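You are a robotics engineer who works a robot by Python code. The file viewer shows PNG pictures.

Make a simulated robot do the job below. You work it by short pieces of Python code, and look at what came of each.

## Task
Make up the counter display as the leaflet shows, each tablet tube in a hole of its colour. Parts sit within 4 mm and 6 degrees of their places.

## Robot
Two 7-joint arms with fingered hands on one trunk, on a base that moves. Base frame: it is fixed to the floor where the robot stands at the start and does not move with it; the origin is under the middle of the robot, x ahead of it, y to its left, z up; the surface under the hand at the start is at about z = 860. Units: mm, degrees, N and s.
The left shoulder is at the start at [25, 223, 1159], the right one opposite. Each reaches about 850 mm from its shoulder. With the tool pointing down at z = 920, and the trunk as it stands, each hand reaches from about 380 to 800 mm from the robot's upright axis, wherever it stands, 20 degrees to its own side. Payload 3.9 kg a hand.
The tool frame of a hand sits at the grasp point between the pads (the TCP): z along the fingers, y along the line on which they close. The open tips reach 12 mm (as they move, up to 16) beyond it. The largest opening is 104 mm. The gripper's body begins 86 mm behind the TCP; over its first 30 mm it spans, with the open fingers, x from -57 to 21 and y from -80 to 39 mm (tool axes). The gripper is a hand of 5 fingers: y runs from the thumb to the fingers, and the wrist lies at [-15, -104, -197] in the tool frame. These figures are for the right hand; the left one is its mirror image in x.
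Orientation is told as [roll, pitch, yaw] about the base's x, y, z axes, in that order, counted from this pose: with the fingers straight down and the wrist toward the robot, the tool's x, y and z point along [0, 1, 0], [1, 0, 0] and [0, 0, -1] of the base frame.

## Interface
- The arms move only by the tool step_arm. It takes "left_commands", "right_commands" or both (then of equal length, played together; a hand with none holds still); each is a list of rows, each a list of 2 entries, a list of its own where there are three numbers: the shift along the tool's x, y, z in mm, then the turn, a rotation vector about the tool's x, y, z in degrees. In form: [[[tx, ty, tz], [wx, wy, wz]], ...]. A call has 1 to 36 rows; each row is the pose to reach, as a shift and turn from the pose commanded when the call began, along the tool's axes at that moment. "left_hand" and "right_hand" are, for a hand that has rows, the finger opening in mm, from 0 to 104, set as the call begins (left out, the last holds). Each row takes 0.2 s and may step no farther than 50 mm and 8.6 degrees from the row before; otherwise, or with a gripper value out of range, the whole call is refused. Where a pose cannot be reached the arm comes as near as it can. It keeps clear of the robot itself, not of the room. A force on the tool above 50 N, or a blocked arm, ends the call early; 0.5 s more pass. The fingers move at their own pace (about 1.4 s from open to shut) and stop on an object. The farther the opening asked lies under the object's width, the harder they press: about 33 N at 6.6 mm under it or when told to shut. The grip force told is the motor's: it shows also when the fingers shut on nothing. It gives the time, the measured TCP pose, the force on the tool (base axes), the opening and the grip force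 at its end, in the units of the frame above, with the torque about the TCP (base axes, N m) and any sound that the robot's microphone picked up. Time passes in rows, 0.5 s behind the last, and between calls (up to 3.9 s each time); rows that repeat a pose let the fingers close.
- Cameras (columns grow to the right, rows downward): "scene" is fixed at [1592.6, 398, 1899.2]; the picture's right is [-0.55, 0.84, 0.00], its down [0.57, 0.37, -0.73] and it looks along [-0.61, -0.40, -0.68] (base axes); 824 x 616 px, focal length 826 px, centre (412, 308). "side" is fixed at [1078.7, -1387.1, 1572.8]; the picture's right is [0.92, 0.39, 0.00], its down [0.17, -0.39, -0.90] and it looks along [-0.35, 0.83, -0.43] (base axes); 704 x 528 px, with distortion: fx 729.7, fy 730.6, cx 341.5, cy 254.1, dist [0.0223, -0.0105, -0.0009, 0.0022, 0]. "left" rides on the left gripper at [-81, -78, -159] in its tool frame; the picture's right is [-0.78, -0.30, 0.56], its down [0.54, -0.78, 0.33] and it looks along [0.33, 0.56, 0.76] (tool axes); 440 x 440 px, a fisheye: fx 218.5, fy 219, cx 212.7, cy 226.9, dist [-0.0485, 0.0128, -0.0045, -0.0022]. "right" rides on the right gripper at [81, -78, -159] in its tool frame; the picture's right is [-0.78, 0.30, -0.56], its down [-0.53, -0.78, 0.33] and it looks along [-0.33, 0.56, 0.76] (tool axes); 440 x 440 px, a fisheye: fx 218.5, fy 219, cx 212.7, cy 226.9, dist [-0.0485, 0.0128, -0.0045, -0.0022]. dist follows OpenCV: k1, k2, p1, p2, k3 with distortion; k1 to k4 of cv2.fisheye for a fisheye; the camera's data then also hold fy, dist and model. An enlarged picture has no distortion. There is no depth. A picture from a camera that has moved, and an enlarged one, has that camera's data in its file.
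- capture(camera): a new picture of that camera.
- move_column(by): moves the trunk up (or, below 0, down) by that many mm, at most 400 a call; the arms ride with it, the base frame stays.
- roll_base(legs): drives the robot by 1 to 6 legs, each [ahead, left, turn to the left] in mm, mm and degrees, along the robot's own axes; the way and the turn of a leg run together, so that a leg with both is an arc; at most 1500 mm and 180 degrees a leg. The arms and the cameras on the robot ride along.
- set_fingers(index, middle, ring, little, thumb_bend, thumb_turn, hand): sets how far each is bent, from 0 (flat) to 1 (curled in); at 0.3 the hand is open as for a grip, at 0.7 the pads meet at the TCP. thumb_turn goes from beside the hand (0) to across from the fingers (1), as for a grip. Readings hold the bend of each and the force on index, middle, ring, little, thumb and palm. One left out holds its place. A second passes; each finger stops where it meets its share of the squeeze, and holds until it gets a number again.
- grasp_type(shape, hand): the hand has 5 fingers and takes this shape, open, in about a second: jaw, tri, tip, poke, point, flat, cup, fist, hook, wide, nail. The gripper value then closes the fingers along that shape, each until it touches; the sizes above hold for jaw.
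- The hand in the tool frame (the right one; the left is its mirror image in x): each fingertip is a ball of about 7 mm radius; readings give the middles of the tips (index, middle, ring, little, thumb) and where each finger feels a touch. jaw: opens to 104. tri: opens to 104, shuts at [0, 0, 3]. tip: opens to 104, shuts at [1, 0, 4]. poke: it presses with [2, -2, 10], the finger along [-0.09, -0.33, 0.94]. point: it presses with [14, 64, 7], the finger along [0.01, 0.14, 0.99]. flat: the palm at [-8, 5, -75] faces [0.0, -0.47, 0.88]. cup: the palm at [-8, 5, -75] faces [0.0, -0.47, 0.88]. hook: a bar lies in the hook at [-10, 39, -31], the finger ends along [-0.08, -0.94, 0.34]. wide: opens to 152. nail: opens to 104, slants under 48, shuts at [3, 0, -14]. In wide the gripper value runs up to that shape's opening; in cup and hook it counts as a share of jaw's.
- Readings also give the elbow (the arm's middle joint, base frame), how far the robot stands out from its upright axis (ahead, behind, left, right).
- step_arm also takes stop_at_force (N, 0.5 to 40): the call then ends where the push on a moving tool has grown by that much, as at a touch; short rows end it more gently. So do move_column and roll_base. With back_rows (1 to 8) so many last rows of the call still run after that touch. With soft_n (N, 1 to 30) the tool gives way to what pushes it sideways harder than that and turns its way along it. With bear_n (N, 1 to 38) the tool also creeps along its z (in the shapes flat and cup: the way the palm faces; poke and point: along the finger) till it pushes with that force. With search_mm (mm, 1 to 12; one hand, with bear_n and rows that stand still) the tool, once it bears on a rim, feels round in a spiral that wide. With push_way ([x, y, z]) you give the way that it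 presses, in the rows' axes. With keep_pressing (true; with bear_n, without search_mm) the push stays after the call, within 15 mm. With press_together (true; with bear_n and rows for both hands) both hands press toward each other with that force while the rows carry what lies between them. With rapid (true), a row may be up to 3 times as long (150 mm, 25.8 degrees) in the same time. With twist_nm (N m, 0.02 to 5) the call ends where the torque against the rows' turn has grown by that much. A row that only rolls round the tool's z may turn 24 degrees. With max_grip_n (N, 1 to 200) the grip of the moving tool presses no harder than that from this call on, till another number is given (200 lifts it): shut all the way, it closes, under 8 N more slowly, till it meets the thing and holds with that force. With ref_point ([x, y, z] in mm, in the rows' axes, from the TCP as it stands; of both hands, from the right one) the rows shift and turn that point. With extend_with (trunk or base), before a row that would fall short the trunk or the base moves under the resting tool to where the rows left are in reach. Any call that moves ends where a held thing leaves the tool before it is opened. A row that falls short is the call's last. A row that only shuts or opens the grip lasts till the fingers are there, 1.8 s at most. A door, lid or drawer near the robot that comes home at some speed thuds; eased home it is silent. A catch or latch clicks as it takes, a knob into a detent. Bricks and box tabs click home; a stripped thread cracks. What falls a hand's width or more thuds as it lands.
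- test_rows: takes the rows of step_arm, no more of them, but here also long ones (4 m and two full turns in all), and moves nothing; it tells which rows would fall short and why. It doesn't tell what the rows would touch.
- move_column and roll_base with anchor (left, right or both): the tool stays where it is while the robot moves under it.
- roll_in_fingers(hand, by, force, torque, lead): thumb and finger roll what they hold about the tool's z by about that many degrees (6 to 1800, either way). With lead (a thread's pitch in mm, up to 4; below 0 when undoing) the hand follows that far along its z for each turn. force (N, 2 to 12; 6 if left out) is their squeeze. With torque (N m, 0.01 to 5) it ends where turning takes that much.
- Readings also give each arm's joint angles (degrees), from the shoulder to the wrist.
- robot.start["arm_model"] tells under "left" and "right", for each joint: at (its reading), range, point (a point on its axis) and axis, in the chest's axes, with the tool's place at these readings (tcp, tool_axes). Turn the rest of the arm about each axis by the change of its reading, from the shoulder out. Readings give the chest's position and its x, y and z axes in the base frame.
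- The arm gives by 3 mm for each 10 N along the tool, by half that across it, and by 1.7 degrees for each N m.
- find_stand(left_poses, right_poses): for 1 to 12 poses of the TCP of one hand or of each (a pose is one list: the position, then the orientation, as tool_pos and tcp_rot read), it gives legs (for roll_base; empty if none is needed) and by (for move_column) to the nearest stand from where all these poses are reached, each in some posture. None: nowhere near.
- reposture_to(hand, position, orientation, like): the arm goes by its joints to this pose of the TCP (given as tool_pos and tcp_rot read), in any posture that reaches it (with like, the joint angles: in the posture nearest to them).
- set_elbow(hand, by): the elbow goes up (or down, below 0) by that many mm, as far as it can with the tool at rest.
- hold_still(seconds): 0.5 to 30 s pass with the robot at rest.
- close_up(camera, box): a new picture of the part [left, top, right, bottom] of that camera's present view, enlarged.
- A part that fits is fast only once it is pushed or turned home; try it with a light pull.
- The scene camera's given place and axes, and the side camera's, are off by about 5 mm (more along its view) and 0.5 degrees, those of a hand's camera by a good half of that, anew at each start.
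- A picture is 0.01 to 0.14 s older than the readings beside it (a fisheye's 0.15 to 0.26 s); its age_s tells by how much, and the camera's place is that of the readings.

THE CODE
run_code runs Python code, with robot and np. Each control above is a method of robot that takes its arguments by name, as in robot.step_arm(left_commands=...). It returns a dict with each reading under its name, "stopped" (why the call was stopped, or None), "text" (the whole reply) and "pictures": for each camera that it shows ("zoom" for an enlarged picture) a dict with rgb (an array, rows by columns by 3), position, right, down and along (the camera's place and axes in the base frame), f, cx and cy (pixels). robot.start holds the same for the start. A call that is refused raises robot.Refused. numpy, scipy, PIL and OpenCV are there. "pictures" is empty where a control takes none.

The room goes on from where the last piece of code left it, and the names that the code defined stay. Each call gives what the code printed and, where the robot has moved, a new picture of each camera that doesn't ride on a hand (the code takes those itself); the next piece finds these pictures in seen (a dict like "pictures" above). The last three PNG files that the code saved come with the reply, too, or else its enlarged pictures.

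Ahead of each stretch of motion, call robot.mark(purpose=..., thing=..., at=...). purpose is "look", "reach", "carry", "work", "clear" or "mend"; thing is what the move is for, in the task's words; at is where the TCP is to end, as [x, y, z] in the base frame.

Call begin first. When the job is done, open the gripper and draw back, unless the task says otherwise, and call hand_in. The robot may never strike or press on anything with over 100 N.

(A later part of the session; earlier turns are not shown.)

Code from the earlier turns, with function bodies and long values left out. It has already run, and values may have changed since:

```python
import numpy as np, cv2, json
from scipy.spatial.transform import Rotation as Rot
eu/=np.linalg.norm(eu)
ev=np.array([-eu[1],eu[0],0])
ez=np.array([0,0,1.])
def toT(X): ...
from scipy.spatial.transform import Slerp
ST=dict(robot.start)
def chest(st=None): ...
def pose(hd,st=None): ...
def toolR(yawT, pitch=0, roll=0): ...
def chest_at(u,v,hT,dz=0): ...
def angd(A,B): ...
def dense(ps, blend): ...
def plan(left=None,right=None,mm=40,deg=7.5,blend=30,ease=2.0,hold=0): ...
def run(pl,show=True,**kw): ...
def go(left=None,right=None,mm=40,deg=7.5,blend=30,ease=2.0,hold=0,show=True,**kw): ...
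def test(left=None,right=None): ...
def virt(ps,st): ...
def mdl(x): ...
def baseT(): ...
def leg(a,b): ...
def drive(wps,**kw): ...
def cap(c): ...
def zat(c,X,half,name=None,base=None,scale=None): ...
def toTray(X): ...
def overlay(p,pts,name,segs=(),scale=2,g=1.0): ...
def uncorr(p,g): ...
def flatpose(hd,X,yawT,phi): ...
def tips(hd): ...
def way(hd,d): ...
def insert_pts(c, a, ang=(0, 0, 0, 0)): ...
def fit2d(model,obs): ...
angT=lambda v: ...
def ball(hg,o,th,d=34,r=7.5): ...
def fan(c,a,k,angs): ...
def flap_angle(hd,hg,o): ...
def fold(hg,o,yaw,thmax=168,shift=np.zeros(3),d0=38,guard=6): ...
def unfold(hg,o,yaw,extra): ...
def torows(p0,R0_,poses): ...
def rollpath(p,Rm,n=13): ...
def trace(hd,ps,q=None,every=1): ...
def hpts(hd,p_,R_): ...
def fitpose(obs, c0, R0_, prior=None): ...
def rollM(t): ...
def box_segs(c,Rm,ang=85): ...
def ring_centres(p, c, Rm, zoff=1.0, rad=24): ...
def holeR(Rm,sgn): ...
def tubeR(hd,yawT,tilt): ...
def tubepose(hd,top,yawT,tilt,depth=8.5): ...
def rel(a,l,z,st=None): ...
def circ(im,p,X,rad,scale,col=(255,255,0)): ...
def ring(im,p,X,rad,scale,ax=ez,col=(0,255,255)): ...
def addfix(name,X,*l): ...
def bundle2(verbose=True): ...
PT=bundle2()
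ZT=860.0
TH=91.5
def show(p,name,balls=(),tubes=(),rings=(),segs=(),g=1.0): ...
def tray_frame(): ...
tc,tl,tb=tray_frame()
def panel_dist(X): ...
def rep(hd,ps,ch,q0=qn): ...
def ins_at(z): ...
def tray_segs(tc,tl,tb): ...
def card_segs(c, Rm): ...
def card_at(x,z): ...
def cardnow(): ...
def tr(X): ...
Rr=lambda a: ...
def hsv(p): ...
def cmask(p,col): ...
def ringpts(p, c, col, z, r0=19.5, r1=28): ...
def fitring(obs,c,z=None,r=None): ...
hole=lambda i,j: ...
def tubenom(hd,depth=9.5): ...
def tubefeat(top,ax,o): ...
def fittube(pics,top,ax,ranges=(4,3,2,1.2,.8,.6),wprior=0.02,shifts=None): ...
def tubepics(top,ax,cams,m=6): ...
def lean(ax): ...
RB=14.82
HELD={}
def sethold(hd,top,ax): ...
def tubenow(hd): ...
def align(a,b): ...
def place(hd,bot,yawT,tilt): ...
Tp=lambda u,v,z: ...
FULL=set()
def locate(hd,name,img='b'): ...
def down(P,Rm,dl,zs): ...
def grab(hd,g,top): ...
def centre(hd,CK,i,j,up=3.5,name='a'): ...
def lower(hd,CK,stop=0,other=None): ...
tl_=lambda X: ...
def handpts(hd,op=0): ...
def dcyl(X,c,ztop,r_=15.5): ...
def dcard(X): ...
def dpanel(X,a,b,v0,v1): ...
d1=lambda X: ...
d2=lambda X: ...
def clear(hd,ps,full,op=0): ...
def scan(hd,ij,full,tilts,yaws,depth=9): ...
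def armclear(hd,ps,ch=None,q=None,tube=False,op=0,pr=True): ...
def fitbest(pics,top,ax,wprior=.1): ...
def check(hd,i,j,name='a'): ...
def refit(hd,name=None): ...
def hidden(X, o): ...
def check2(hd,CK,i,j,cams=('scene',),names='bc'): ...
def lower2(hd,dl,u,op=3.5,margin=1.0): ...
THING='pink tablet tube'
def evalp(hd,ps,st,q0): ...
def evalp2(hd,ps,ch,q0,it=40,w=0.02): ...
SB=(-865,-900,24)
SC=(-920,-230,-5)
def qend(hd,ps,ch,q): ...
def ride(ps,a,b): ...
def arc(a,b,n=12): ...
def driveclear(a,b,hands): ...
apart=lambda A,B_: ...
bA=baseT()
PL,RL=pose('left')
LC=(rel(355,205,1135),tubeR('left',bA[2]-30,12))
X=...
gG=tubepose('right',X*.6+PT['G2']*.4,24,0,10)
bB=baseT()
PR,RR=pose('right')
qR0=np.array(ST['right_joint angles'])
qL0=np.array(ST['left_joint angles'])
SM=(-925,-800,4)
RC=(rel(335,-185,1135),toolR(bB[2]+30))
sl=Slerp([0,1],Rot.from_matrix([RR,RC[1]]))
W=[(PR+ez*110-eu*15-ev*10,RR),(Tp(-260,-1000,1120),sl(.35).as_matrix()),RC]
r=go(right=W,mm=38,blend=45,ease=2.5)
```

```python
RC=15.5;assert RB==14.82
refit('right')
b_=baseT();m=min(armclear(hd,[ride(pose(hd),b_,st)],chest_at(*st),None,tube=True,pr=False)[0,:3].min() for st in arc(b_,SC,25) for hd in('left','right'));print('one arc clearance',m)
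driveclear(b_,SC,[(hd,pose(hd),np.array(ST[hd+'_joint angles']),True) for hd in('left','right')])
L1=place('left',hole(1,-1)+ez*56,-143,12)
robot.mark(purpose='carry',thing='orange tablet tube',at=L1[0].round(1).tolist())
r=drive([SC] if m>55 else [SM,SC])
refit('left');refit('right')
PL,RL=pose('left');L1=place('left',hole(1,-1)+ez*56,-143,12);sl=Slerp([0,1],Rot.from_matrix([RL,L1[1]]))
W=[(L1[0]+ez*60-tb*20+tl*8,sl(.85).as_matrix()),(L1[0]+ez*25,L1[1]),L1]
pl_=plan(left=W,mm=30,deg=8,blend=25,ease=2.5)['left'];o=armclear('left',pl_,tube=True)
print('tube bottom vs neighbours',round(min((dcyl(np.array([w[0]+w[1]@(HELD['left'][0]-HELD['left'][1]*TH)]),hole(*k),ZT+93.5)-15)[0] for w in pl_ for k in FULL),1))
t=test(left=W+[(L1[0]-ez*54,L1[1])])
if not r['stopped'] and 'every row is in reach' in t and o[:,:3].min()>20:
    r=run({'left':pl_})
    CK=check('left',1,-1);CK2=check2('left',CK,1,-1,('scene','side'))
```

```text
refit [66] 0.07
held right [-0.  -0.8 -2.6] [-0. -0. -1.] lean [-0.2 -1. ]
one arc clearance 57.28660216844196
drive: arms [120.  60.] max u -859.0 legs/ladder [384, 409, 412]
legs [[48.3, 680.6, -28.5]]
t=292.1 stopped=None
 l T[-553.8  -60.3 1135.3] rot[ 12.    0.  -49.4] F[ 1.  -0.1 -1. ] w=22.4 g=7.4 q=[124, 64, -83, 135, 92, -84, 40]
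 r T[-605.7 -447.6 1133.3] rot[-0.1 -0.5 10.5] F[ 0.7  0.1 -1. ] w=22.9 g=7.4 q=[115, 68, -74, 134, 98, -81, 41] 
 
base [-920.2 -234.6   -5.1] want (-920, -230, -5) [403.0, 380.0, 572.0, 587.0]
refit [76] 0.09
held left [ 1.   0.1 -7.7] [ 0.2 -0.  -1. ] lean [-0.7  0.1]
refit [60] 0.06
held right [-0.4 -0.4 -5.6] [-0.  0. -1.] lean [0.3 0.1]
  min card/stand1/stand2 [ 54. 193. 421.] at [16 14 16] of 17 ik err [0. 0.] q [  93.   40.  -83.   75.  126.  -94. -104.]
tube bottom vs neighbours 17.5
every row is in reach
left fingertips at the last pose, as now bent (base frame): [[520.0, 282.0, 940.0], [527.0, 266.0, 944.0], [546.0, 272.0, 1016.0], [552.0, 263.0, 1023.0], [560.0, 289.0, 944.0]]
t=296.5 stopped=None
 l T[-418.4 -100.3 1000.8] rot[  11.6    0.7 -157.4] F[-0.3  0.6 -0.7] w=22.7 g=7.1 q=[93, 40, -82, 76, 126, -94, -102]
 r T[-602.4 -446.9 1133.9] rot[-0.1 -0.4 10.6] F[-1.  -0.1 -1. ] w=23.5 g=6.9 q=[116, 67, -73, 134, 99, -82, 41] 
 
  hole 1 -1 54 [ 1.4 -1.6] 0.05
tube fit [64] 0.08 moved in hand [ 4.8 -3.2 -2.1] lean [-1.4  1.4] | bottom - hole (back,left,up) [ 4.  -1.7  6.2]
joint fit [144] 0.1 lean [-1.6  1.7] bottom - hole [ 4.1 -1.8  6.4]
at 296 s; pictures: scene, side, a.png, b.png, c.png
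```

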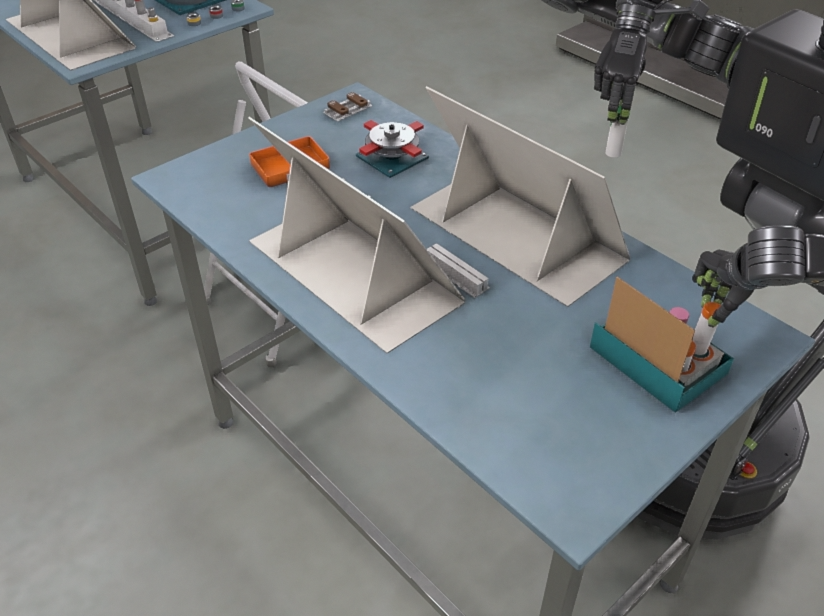

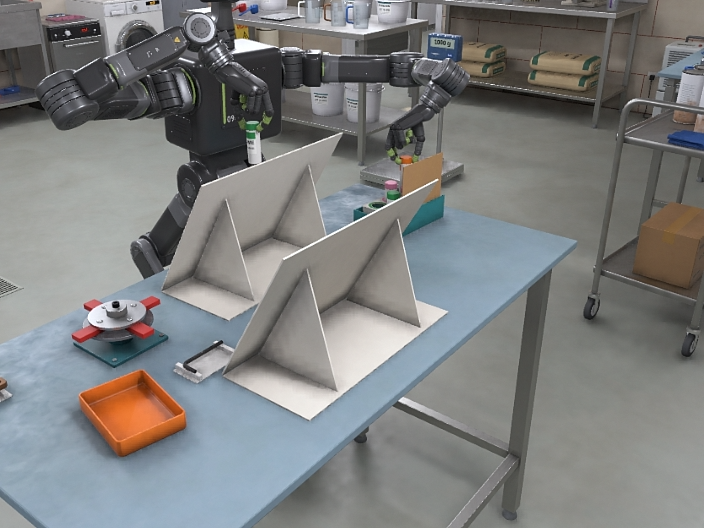

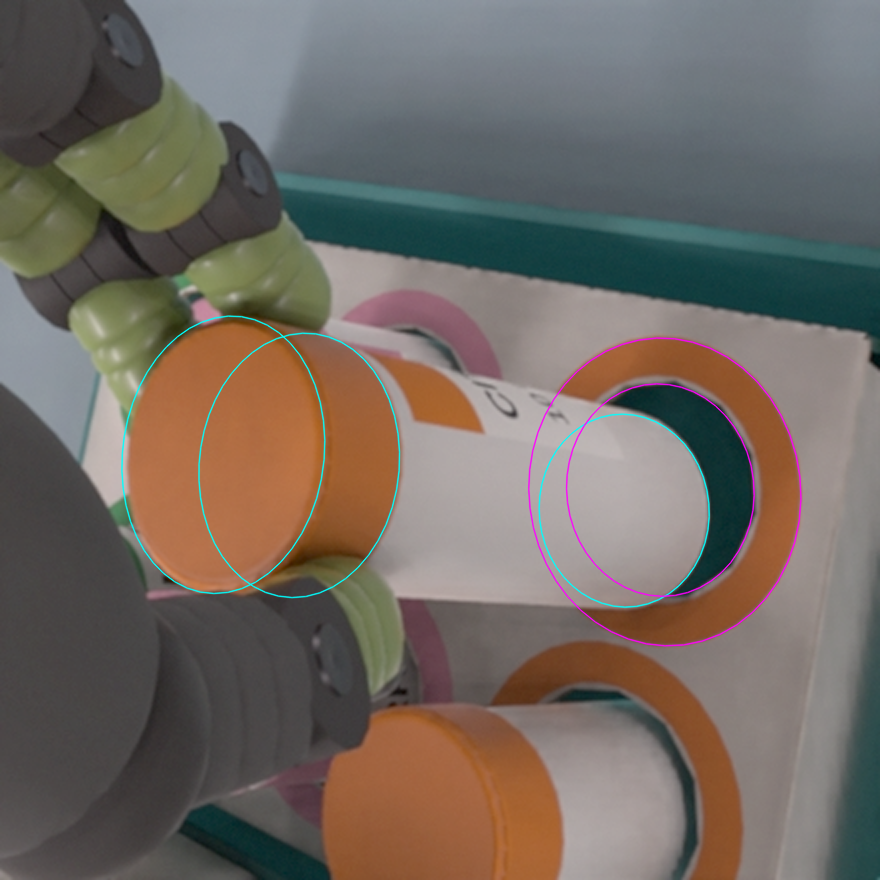

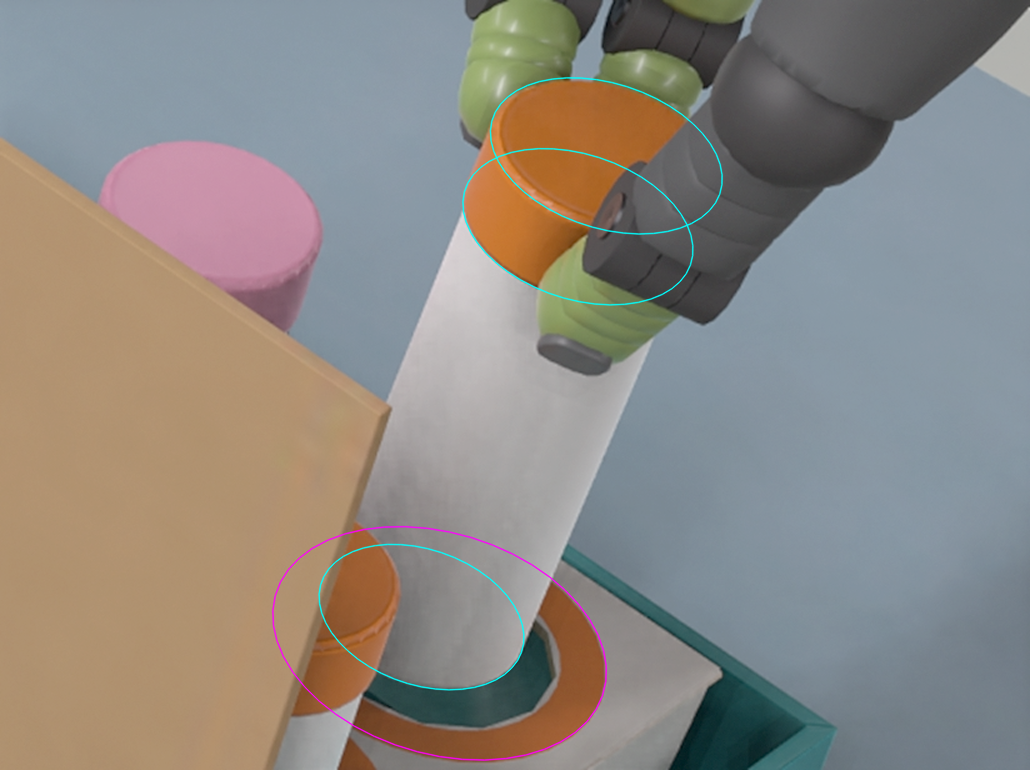

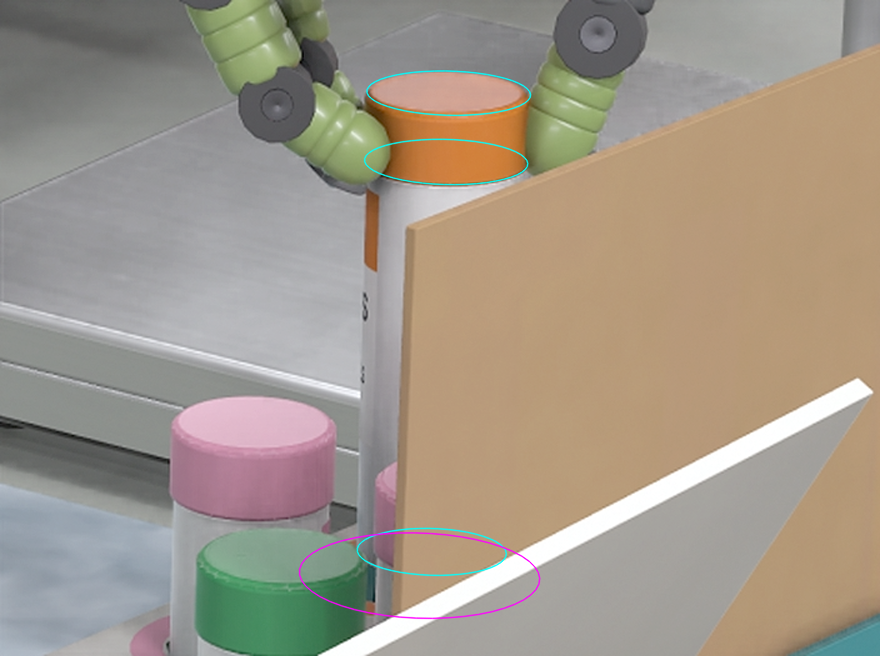

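```python
def lower3(hd,a,err,op=3.5,margin=1.0):
    # a: tube's axis; err: its bottom from the hole's middle. Upright it about its bottom, centre it, go down.
    P,Rm=pose(hd);top,_=tubenow(hd);bot=top-a*TH;A=align(a,ez);u=err[2];dl=-(err-ez*u)
    Pn=bot+dl+A@(P-bot);Rn=A@Rm;sl=Slerp([0,1],Rot.from_matrix([Rm,Rn]))
    for up in range(0,18):
        ps=(Pn-ez*(u+46.6-up),Rn);c1=clear(hd,ps,FULL,op)
        if c1[0]>margin: break
    print('stop above seat',up,'clear',np.round(c1,1));o=armclear(hd,[ps]*2)
    if o[:,:3].min()<10: print('too near');return
    D=u+46.6-up+(2.5 if up==0 else 0);k=max(0,u-3.5)
    W=[(P+(Pn-P)*.6-ez*k*.3,sl(.6).as_matrix()),(Pn-ez*k*.7,Rn)]+[(Pn-ez*z,Rn) for z in [k,u-1.5,u+1,u+4.5]+list(np.arange(u+9,D-3,5))+[D-1.5,D]]
    robot.mark(purpose='carry',thing=THING,at=ps[0].round(1).tolist())
    r=run({hd:W},stop_at_force=2.5)
    print(len(W),'rows; went down',round((P-pose(hd)[0])[2],1),'of',round(D,1));return r
THING='orange tablet tube'
a=(CK[1]+CK2[1]);a/=np.linalg.norm(a)
r=lower3('left',a,(CK[3]+CK2[3])/2)
show(zat('left',[hole(1,-1)+ez*z+d*55 for z in(40,100) for d in(eu,-eu,ev,-ev)],8),'a',g=.65)
zat('scene',[hole(1,-1)+ez*z+d*55 for z in(40,130) for d in(eu,-eu,ev,-ev)],4,'b')
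```

```text
stop above seat 0 clear [ 6.7 51.6]
  min card/stand1/stand2 [ 53. 197. 405.] at [0 0 0] of 2 ik err [0. 0.] q [  88.   39.  -84.   75.  123.  -91. -105.]
t=300.3 stopped=stopped in row 16 (left hand): the force on the tool changed by as much as was asked; the commanded pose now lies on the row's line, as far along as the tool got
 l T[-421.6 -100.1  948.7] rot[  10.     0.4 -157.4] F[ 0.5 -0.6  0.8] w=23.4 g=6.7 q=[87, 40, -83, 75, 122, -91, -105]
 r T[-602.5 -447.  1133.8] rot[-0.1 -0.4 10.6] F[ 0.5  0.  -0.9] w=23.5 g=7.0 q=[115, 68, -74, 134, 98, -81, 41] 
 
16 rows; went down 52.1 of 55.4
at 300 s; pictures: scene, side, a.png, b.png
```

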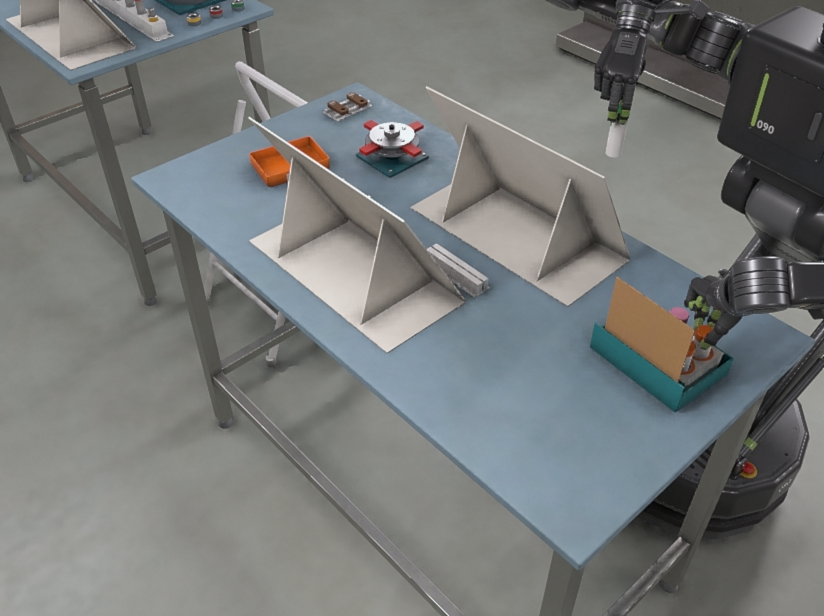

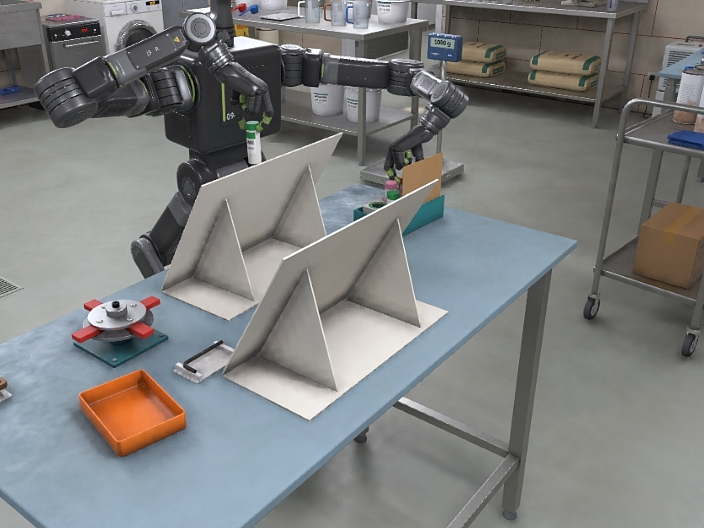

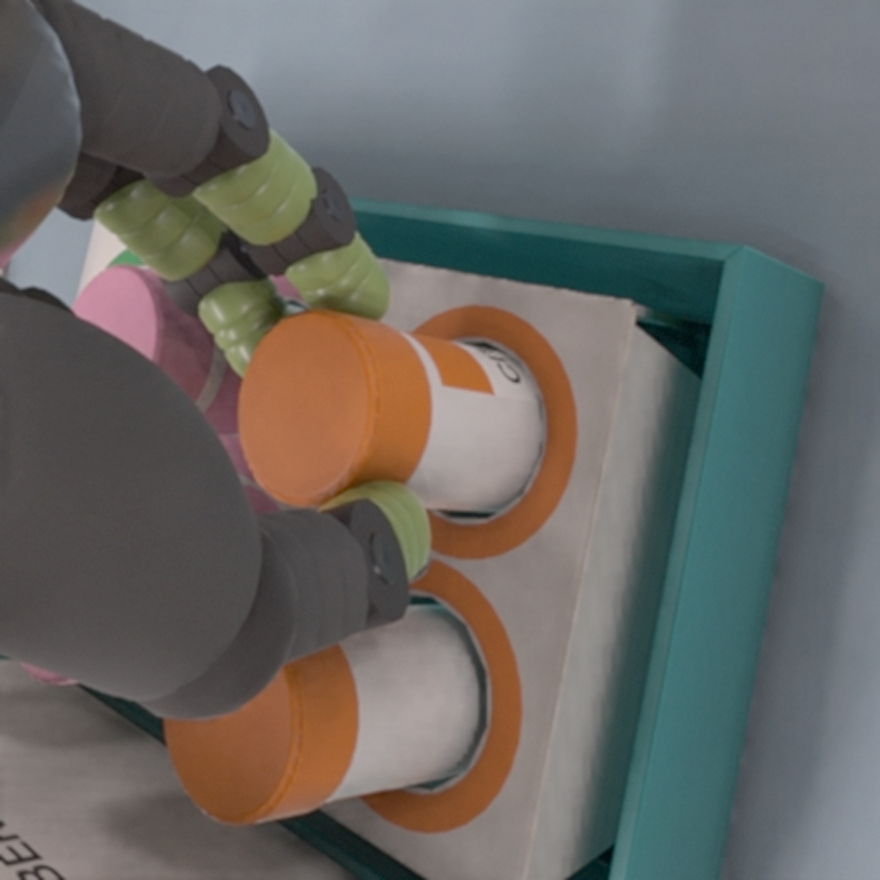

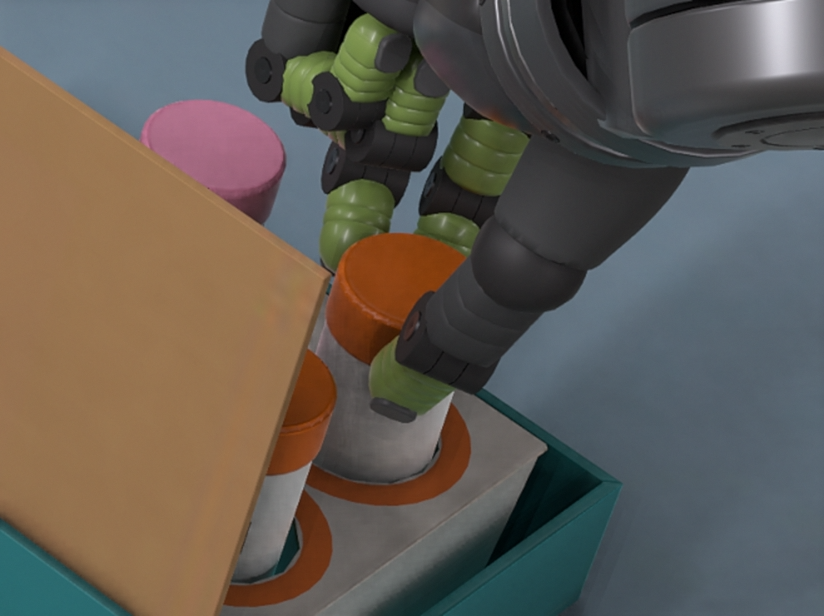

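```python
FULL.add((1,-1))
PL,RL=pose('left');PR,RR=pose('right');refit('right')
HELD['right']=(np.array([-0.4,-0.7,-4.6]),HELD['right'][1])
cs={y:clear('right',place('right',hole(-1,-1)+ez*2.2,y,0),FULL,3.5)[0] for y in range(36,60,2)};print({k:round(v,1) for k,v in cs.items()});yb=max(cs,key=cs.get)
LH=(Tp(-560,70,1075),tubeR('left',-85,15));sl=Slerp([0,1],Rot.from_matrix([RL,LH[1]]))
WL=[(PL+ez*55-tb*3,RL),(Tp(-465,-35,1050),sl(.3).as_matrix()),LH]
R1=place('right',hole(-1,-1)+ez*56,yb,0);sr=Slerp([0,1],Rot.from_matrix([RR,R1[1]]))
WR=[(Tp(-520,-280,1095),sr(.7).as_matrix()),(R1[0]+ez*40-tb*12-tl*4,R1[1]),R1]
pr=plan(right=WR,mm=32,blend=40,ease=2.5)['right'];pl_=[(PL,RL)]*3+plan(left=WL,mm=34,blend=25)['left']
n=max(len(pr)+6,len(pl_));pr=[(PR,RR)]*(n-len(pr))+pr;pl_=pl_+[pl_[-1]]*(n-len(pl_));print(n,yb)
o1=armclear('left',pl_,op=5);o2=armclear('right',pr,tube=True)
print([round(clear('left',w,FULL-{(1,-1)},5)[0]) for w in pl_[:8]],'apart',apart(pl_,pr))
t=robot.test_rows(left_commands=torows(PL,RL,pl_),right_commands=torows(PR,RR,pr))['text'];print(t[:200])
if 'would fall short' not in t and apart(pl_,pr)>50 and o2[:,:3].min()>15 and o1[:,:3].min()>12:
    robot.mark(purpose='carry',thing='green tablet tube',at=R1[0].round(1).tolist())
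    r=run({'left':pl_,'right':pr},left_hand=35)
    CK=check('right',-1,-1)
    CK2=check2('right',CK,-1,-1,('scene','side'))
```

```text
refit [58] 0.07
held right [-0.4 -2.  -2.4] [-0. -0. -1.] lean [ 0.1 -1. ]
{36: np.float64(-1.3), 38: np.float64(-0.0), 40: np.float64(1.3), 42: np.float64(2.3), 44: np.float64(1.4), 46: np.float64(0.5), 48: np.float64(-0.3), 50: np.float64(-1.1), 52: np.float64(-1.7), 54: np.float64(-2.3), 56: np.float64(-2.8), 58: np.float64(-3.2)}
19 42
  min card/stand1/stand2 [ 53. 195. 407.] at [0 3 0] of 19 ik err [0. 0.] q [100.  94. -75. 122. 122. -75. -55.]
  min card/stand1/stand2 [ 26.  44. 341.] at [18 10 18] of 19 ik err [0. 0.] q [ 98.  18. -90.  95.  74. -61.  35.]
[8, 8, 8, 12, 40, 71, 99, 99] apart 187
every row is in reach
left fingertips at the last pose, as now bent (base frame): [[436.0, 463.0, 1070.0], [453.0, 460.0, 1074.0], [455.0, 482.0, 1146.0], [465.0, 482.0, 1154.0], [451.0, 500.0, 1073.0
t=306.1 stopped=None
 l T[-559.4   68.7 1076.4] rot[ 14.7   0.2 -99.9] F[-0.2 -0.2  0.6] w=34.5 g=0.0 q=[97, 93, -72, 122, 122, -75, -54]
 r T[-428.3 -202.3 1002.6] rot[-1.   0.  27.4] F[-1.1 -0.1  0. ] w=22.9 g=7.2 q=[97, 18, -89, 96, 73, -61, 36] 
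 
  hole -1 -1 51 [-1.3  0.6] 0.08
tube fit [67] 0.05 moved in hand [1.3 0.9 0.7] lean [-0.7  0.9] | bottom - hole (back,left,up) [1.3 0.5 7.6]
joint fit [143] 0.09 lean [-1.2  1. ] bottom - hole [1.3 0.5 7.9]
at 306 s; pictures: scene, side, a.png, b.png, c.png
```

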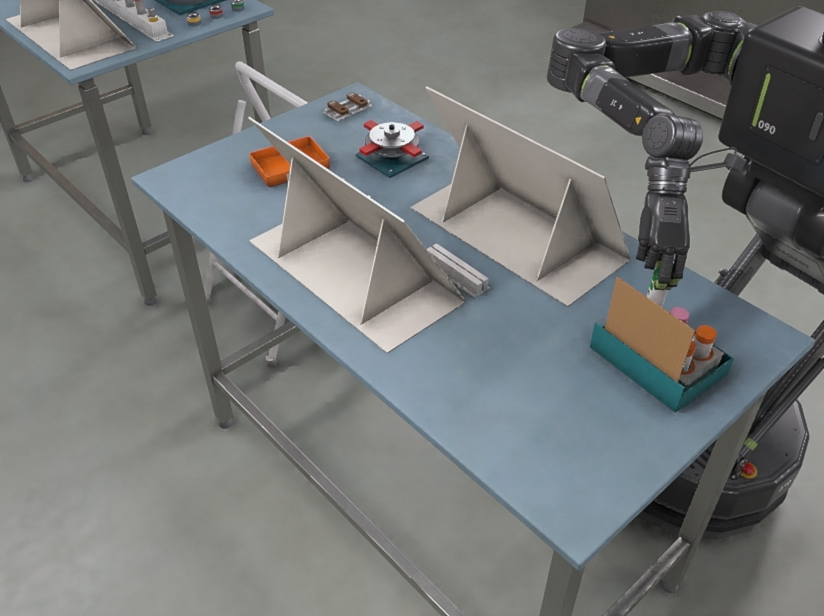

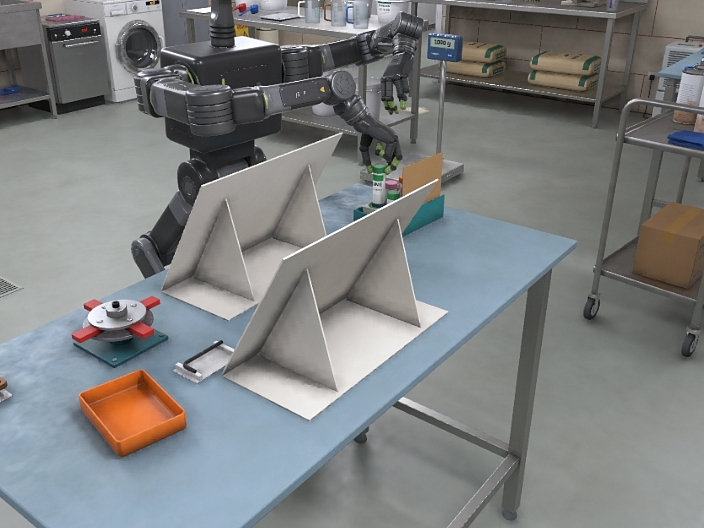

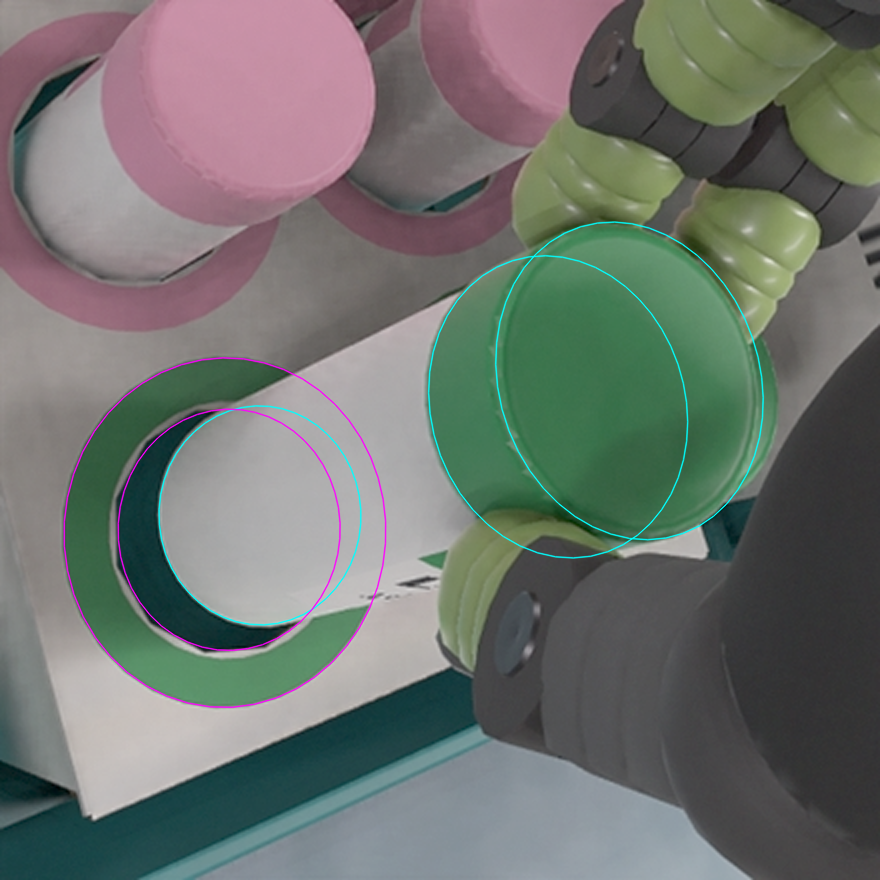

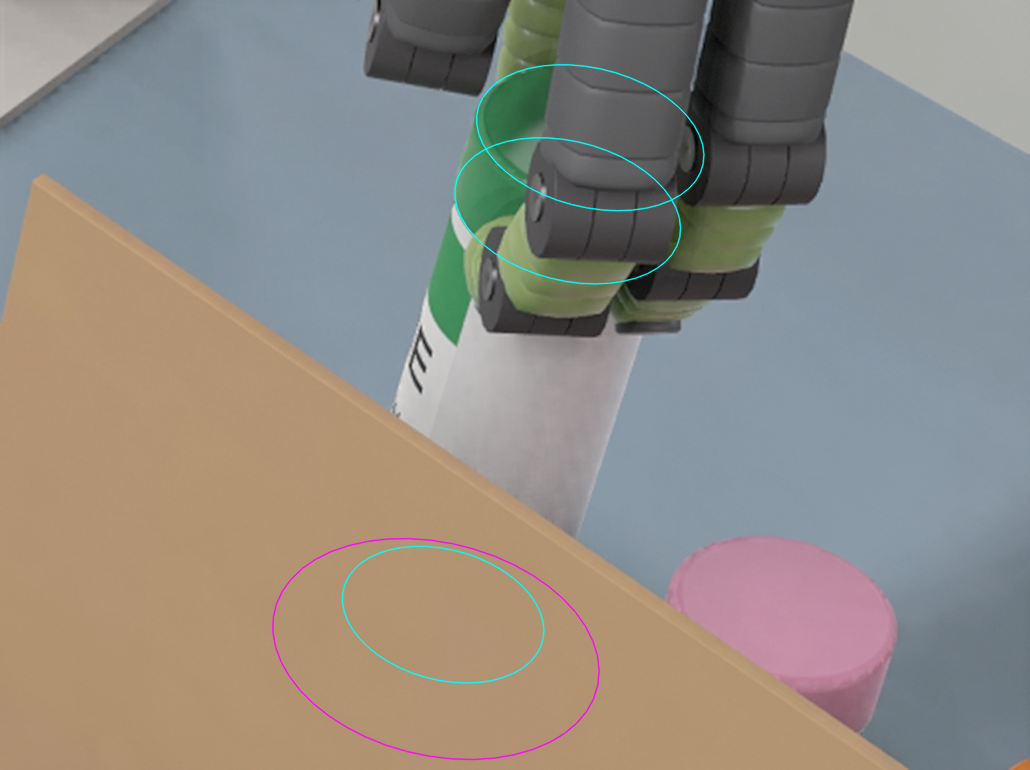

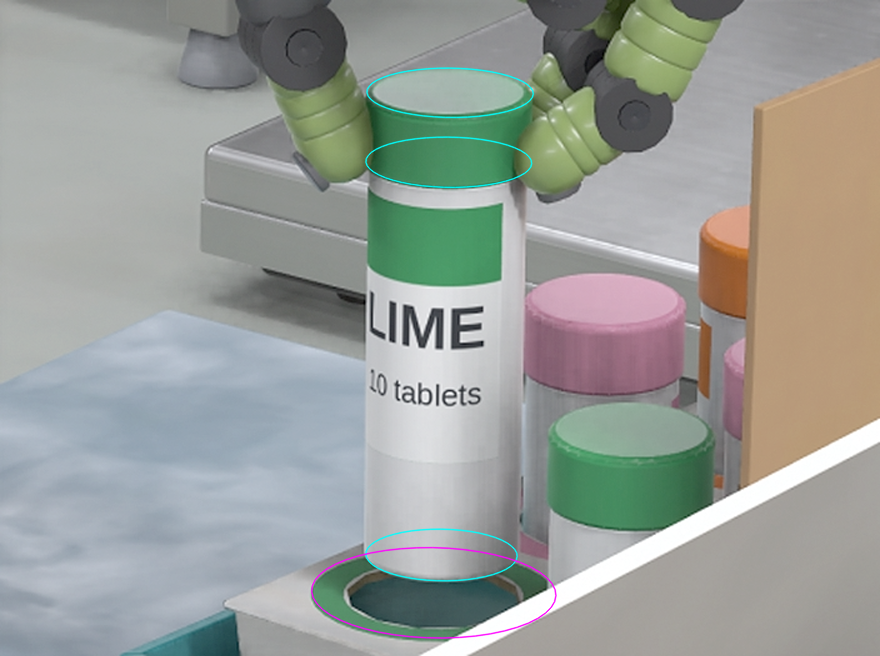

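```python
THING='green tablet tube'
a=(CK[1]+CK2[1]);a/=np.linalg.norm(a)
r=lower3('right',a,(CK[3]+CK2[3])/2,op=3.0,margin=0.3)
show(zat('right',[hole(-1,-1)+ez*z+d*55 for z in(40,100) for d in(eu,-eu,ev,-ev)],8),'a',g=.65)
zat('side',[hole(-1,-1)+ez*z+d*55 for z in(40,130) for d in(eu,-eu,ev,-ev)],4,'b')
show(zat('left',[tc+ez*z+d*90 for z in(40,130) for d in(eu,-eu,ev,-ev)],4),'c',g=.65)
```

```text
stop above seat 0 clear [ 1.9 20.3]
  min card/stand1/stand2 [ 20.  36. 325.] at [0 1 0] of 2 ik err [0. 0.] q [ 92.  19. -92.  95.  68. -56.  37.]
t=308.1 stopped=stopped in row 7 (right hand): the force on the tool changed by as much as was asked; the commanded pose now lies on the row's line, as far along as the tool got
 l T[-559.2   68.9 1076.2] rot[ 14.7   0.2 -99.9] F[ 0.1  0.  -0.4] w=34.5 g=0.0 q=[97, 93, -72, 122, 122, -75, -54]
 r T[-427.  -204.4  993.2] rot[ 0.1  0.3 27.5] F[ 0.4 -0.3 -0.5] w=25.1 g=7.0 q=[96, 18, -89, 95, 73, -60, 35] 
 
16 rows; went down 9.4 of 56.8
at 308 s; pictures: scene, side, a.png, b.png, c.png
```

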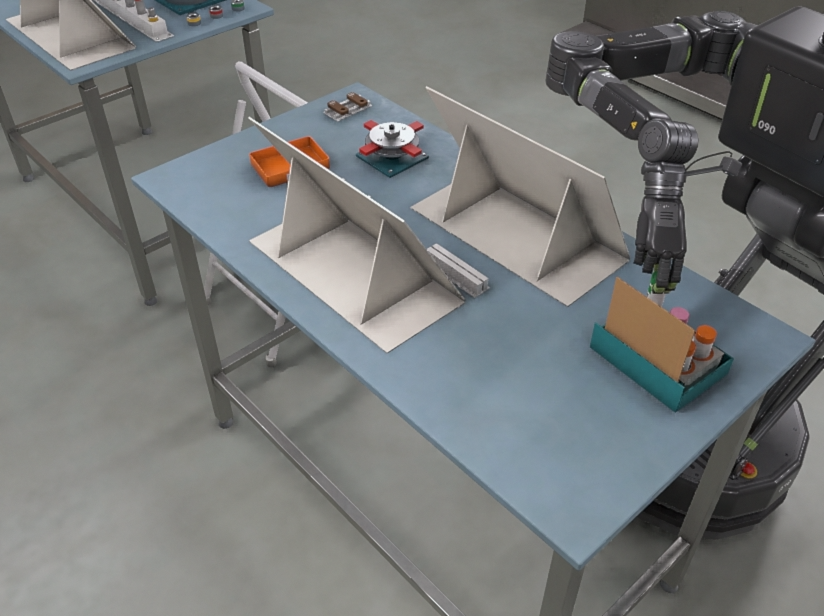

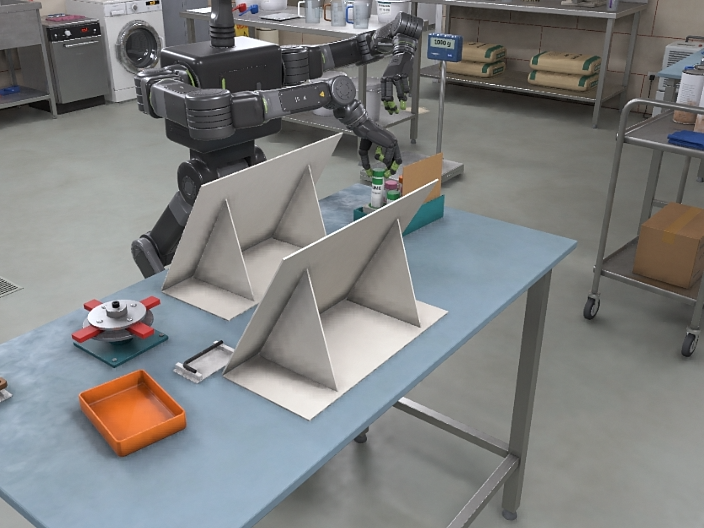

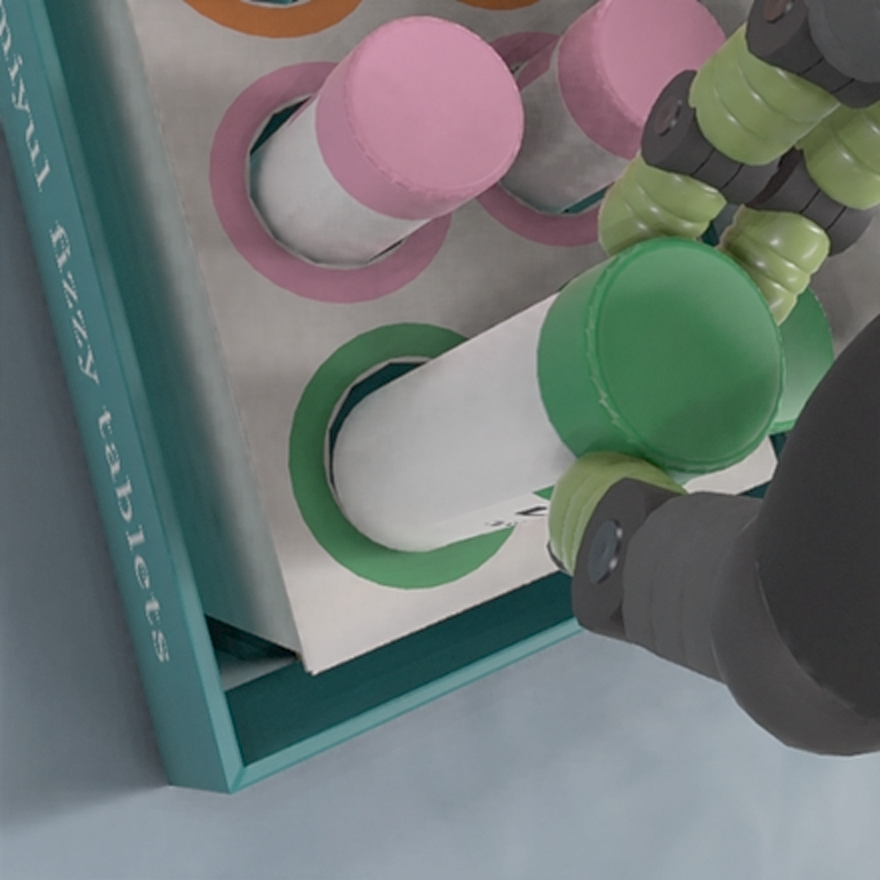

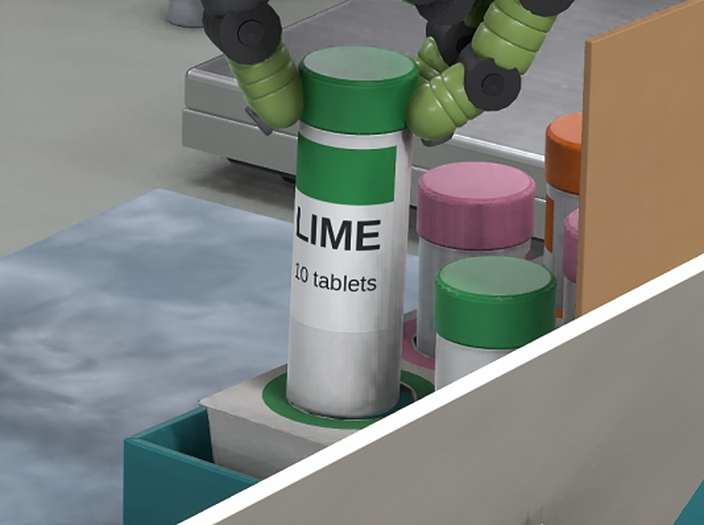

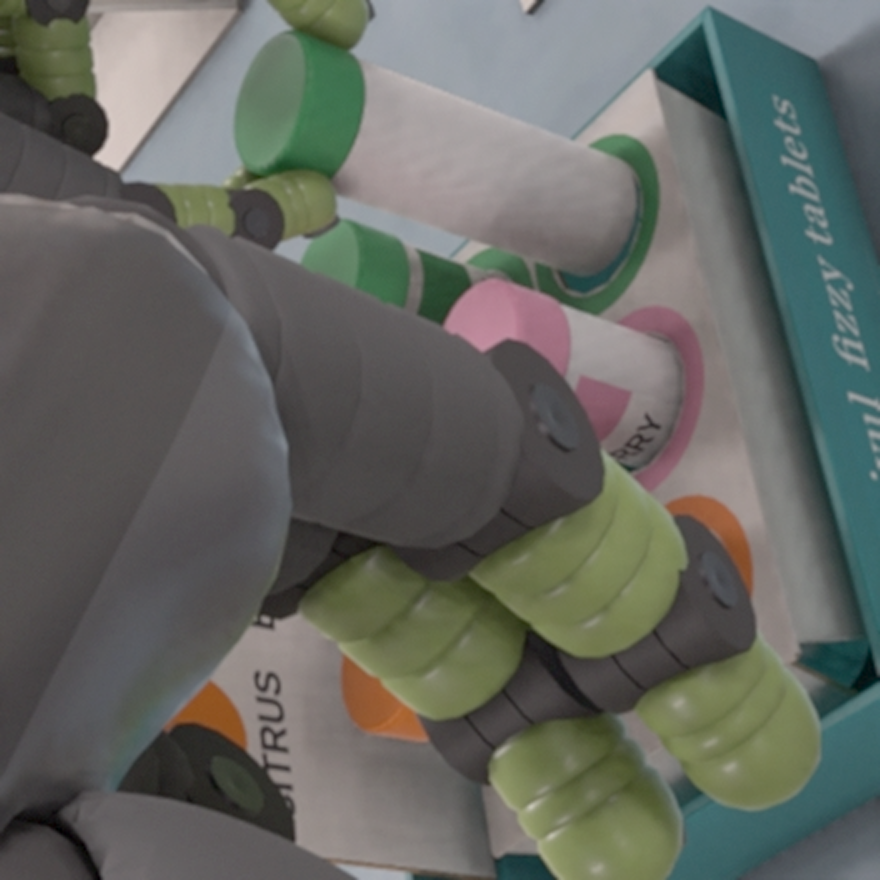

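```python
CK=check('right',-1,-1);CK2=check2('right',CK,-1,-1,('scene','side'))
```

```text
hole -1 -1 51 [-1.7 -0.3] 0.62
tube fit [68] 0.06 moved in hand [-1.6 -1.3  0.4] lean [1.2 1.6] | bottom - hole (back,left,up) [-2.9 -2.3 -2.1]
joint fit [120] 0.09 lean [0.4 1.6] bottom - hole [-1.4 -2.1 -0.8]
at 308 s; pictures: a.png, b.png, c.png
```

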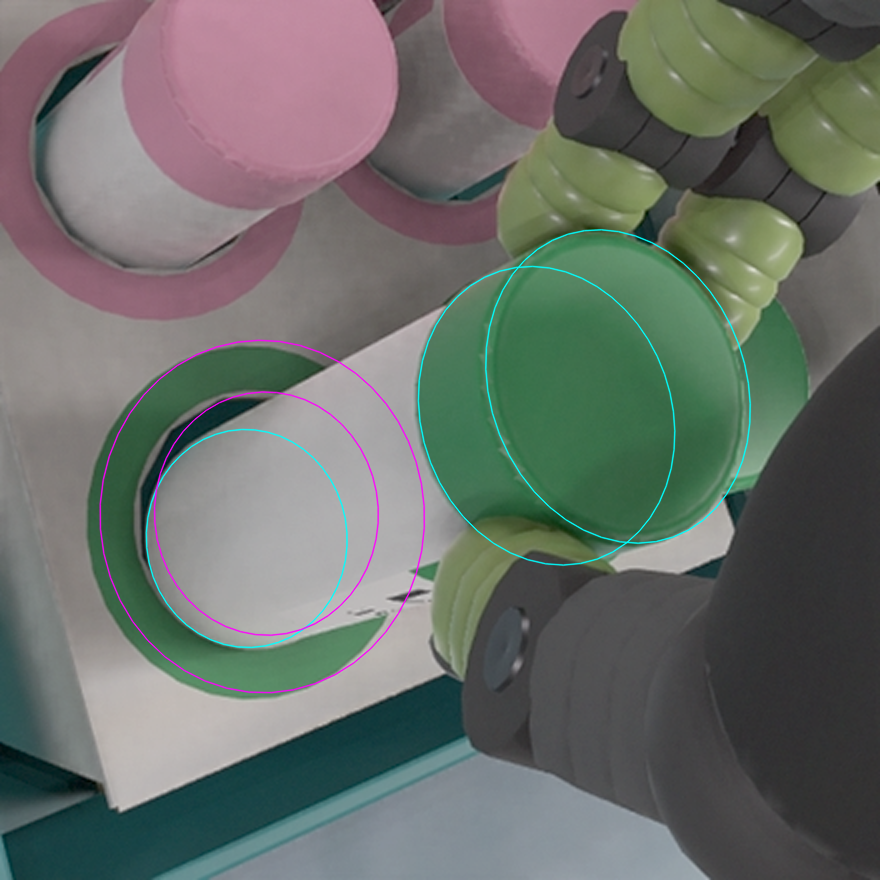

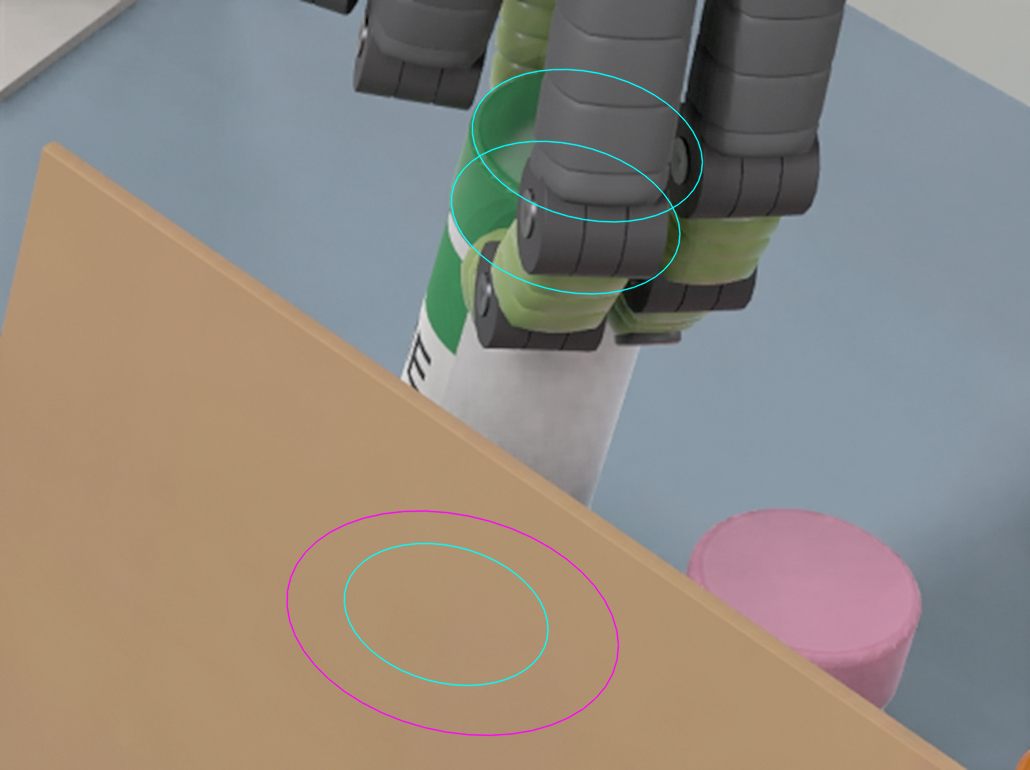

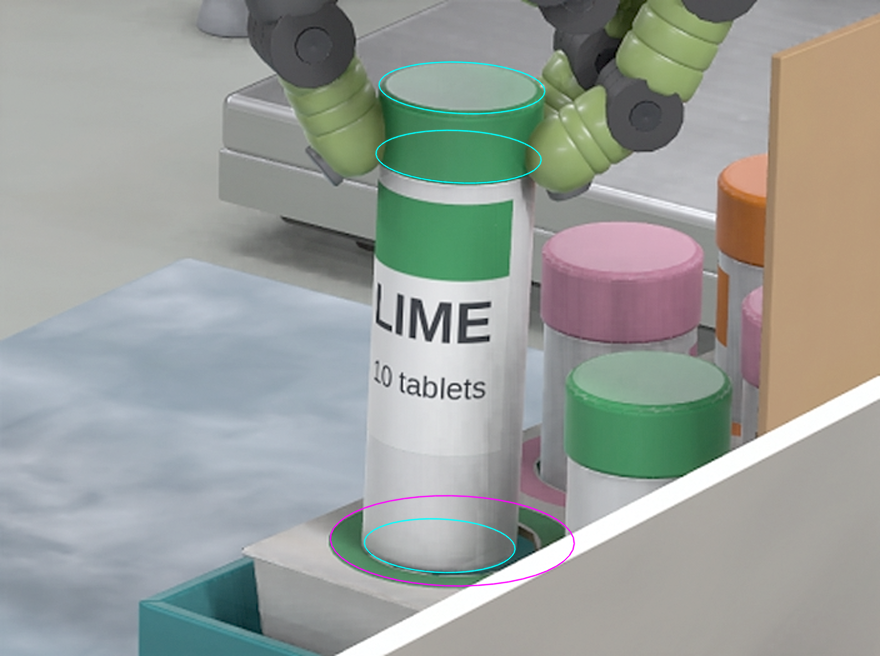

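```python
P,Rm=pose('right');dl=tb*0.9+tl*1.5
robot.mark(purpose='mend',thing='green tablet tube',at=(P+dl-ez*46).round(1).tolist())
r=run({'right':[(P+ez*3+dl*.3,Rm),(P+ez*4+dl,Rm),(P+ez*4+dl,Rm)]})
CK=check('right',-1,-1);CK2=check2('right',CK,-1,-1,('scene','side'))
```

```text
t=308.9 stopped=None
 l T[-559.4   68.8 1076.4] rot[ 14.7   0.2 -99.9] F[ 0.5 -0.2  0.9] w=34.5 g=0.1 q=[97, 93, -72, 122, 122, -75, -54]
 r T[-427.  -204.5  998.5] rot[ 0.1  0.2 27.5] F[-0.1 -1.  -0.9] w=25.1 g=7.0 q=[96, 18, -89, 95, 74, -60, 35] 
 
  hole -1 -1 52 [ 0.  -0.7] 0.06
tube fit [68] 0.05 moved in hand [-0.  -1.9  0.6] lean [1.  1.6] | bottom - hole (back,left,up) [-1.2 -2.1  3.4]
joint fit [126] 0.12 lean [0.3 1.7] bottom - hole [-0.2 -2.   3.2]
at 309 s; pictures: scene, side, a.png, b.png, c.png
```

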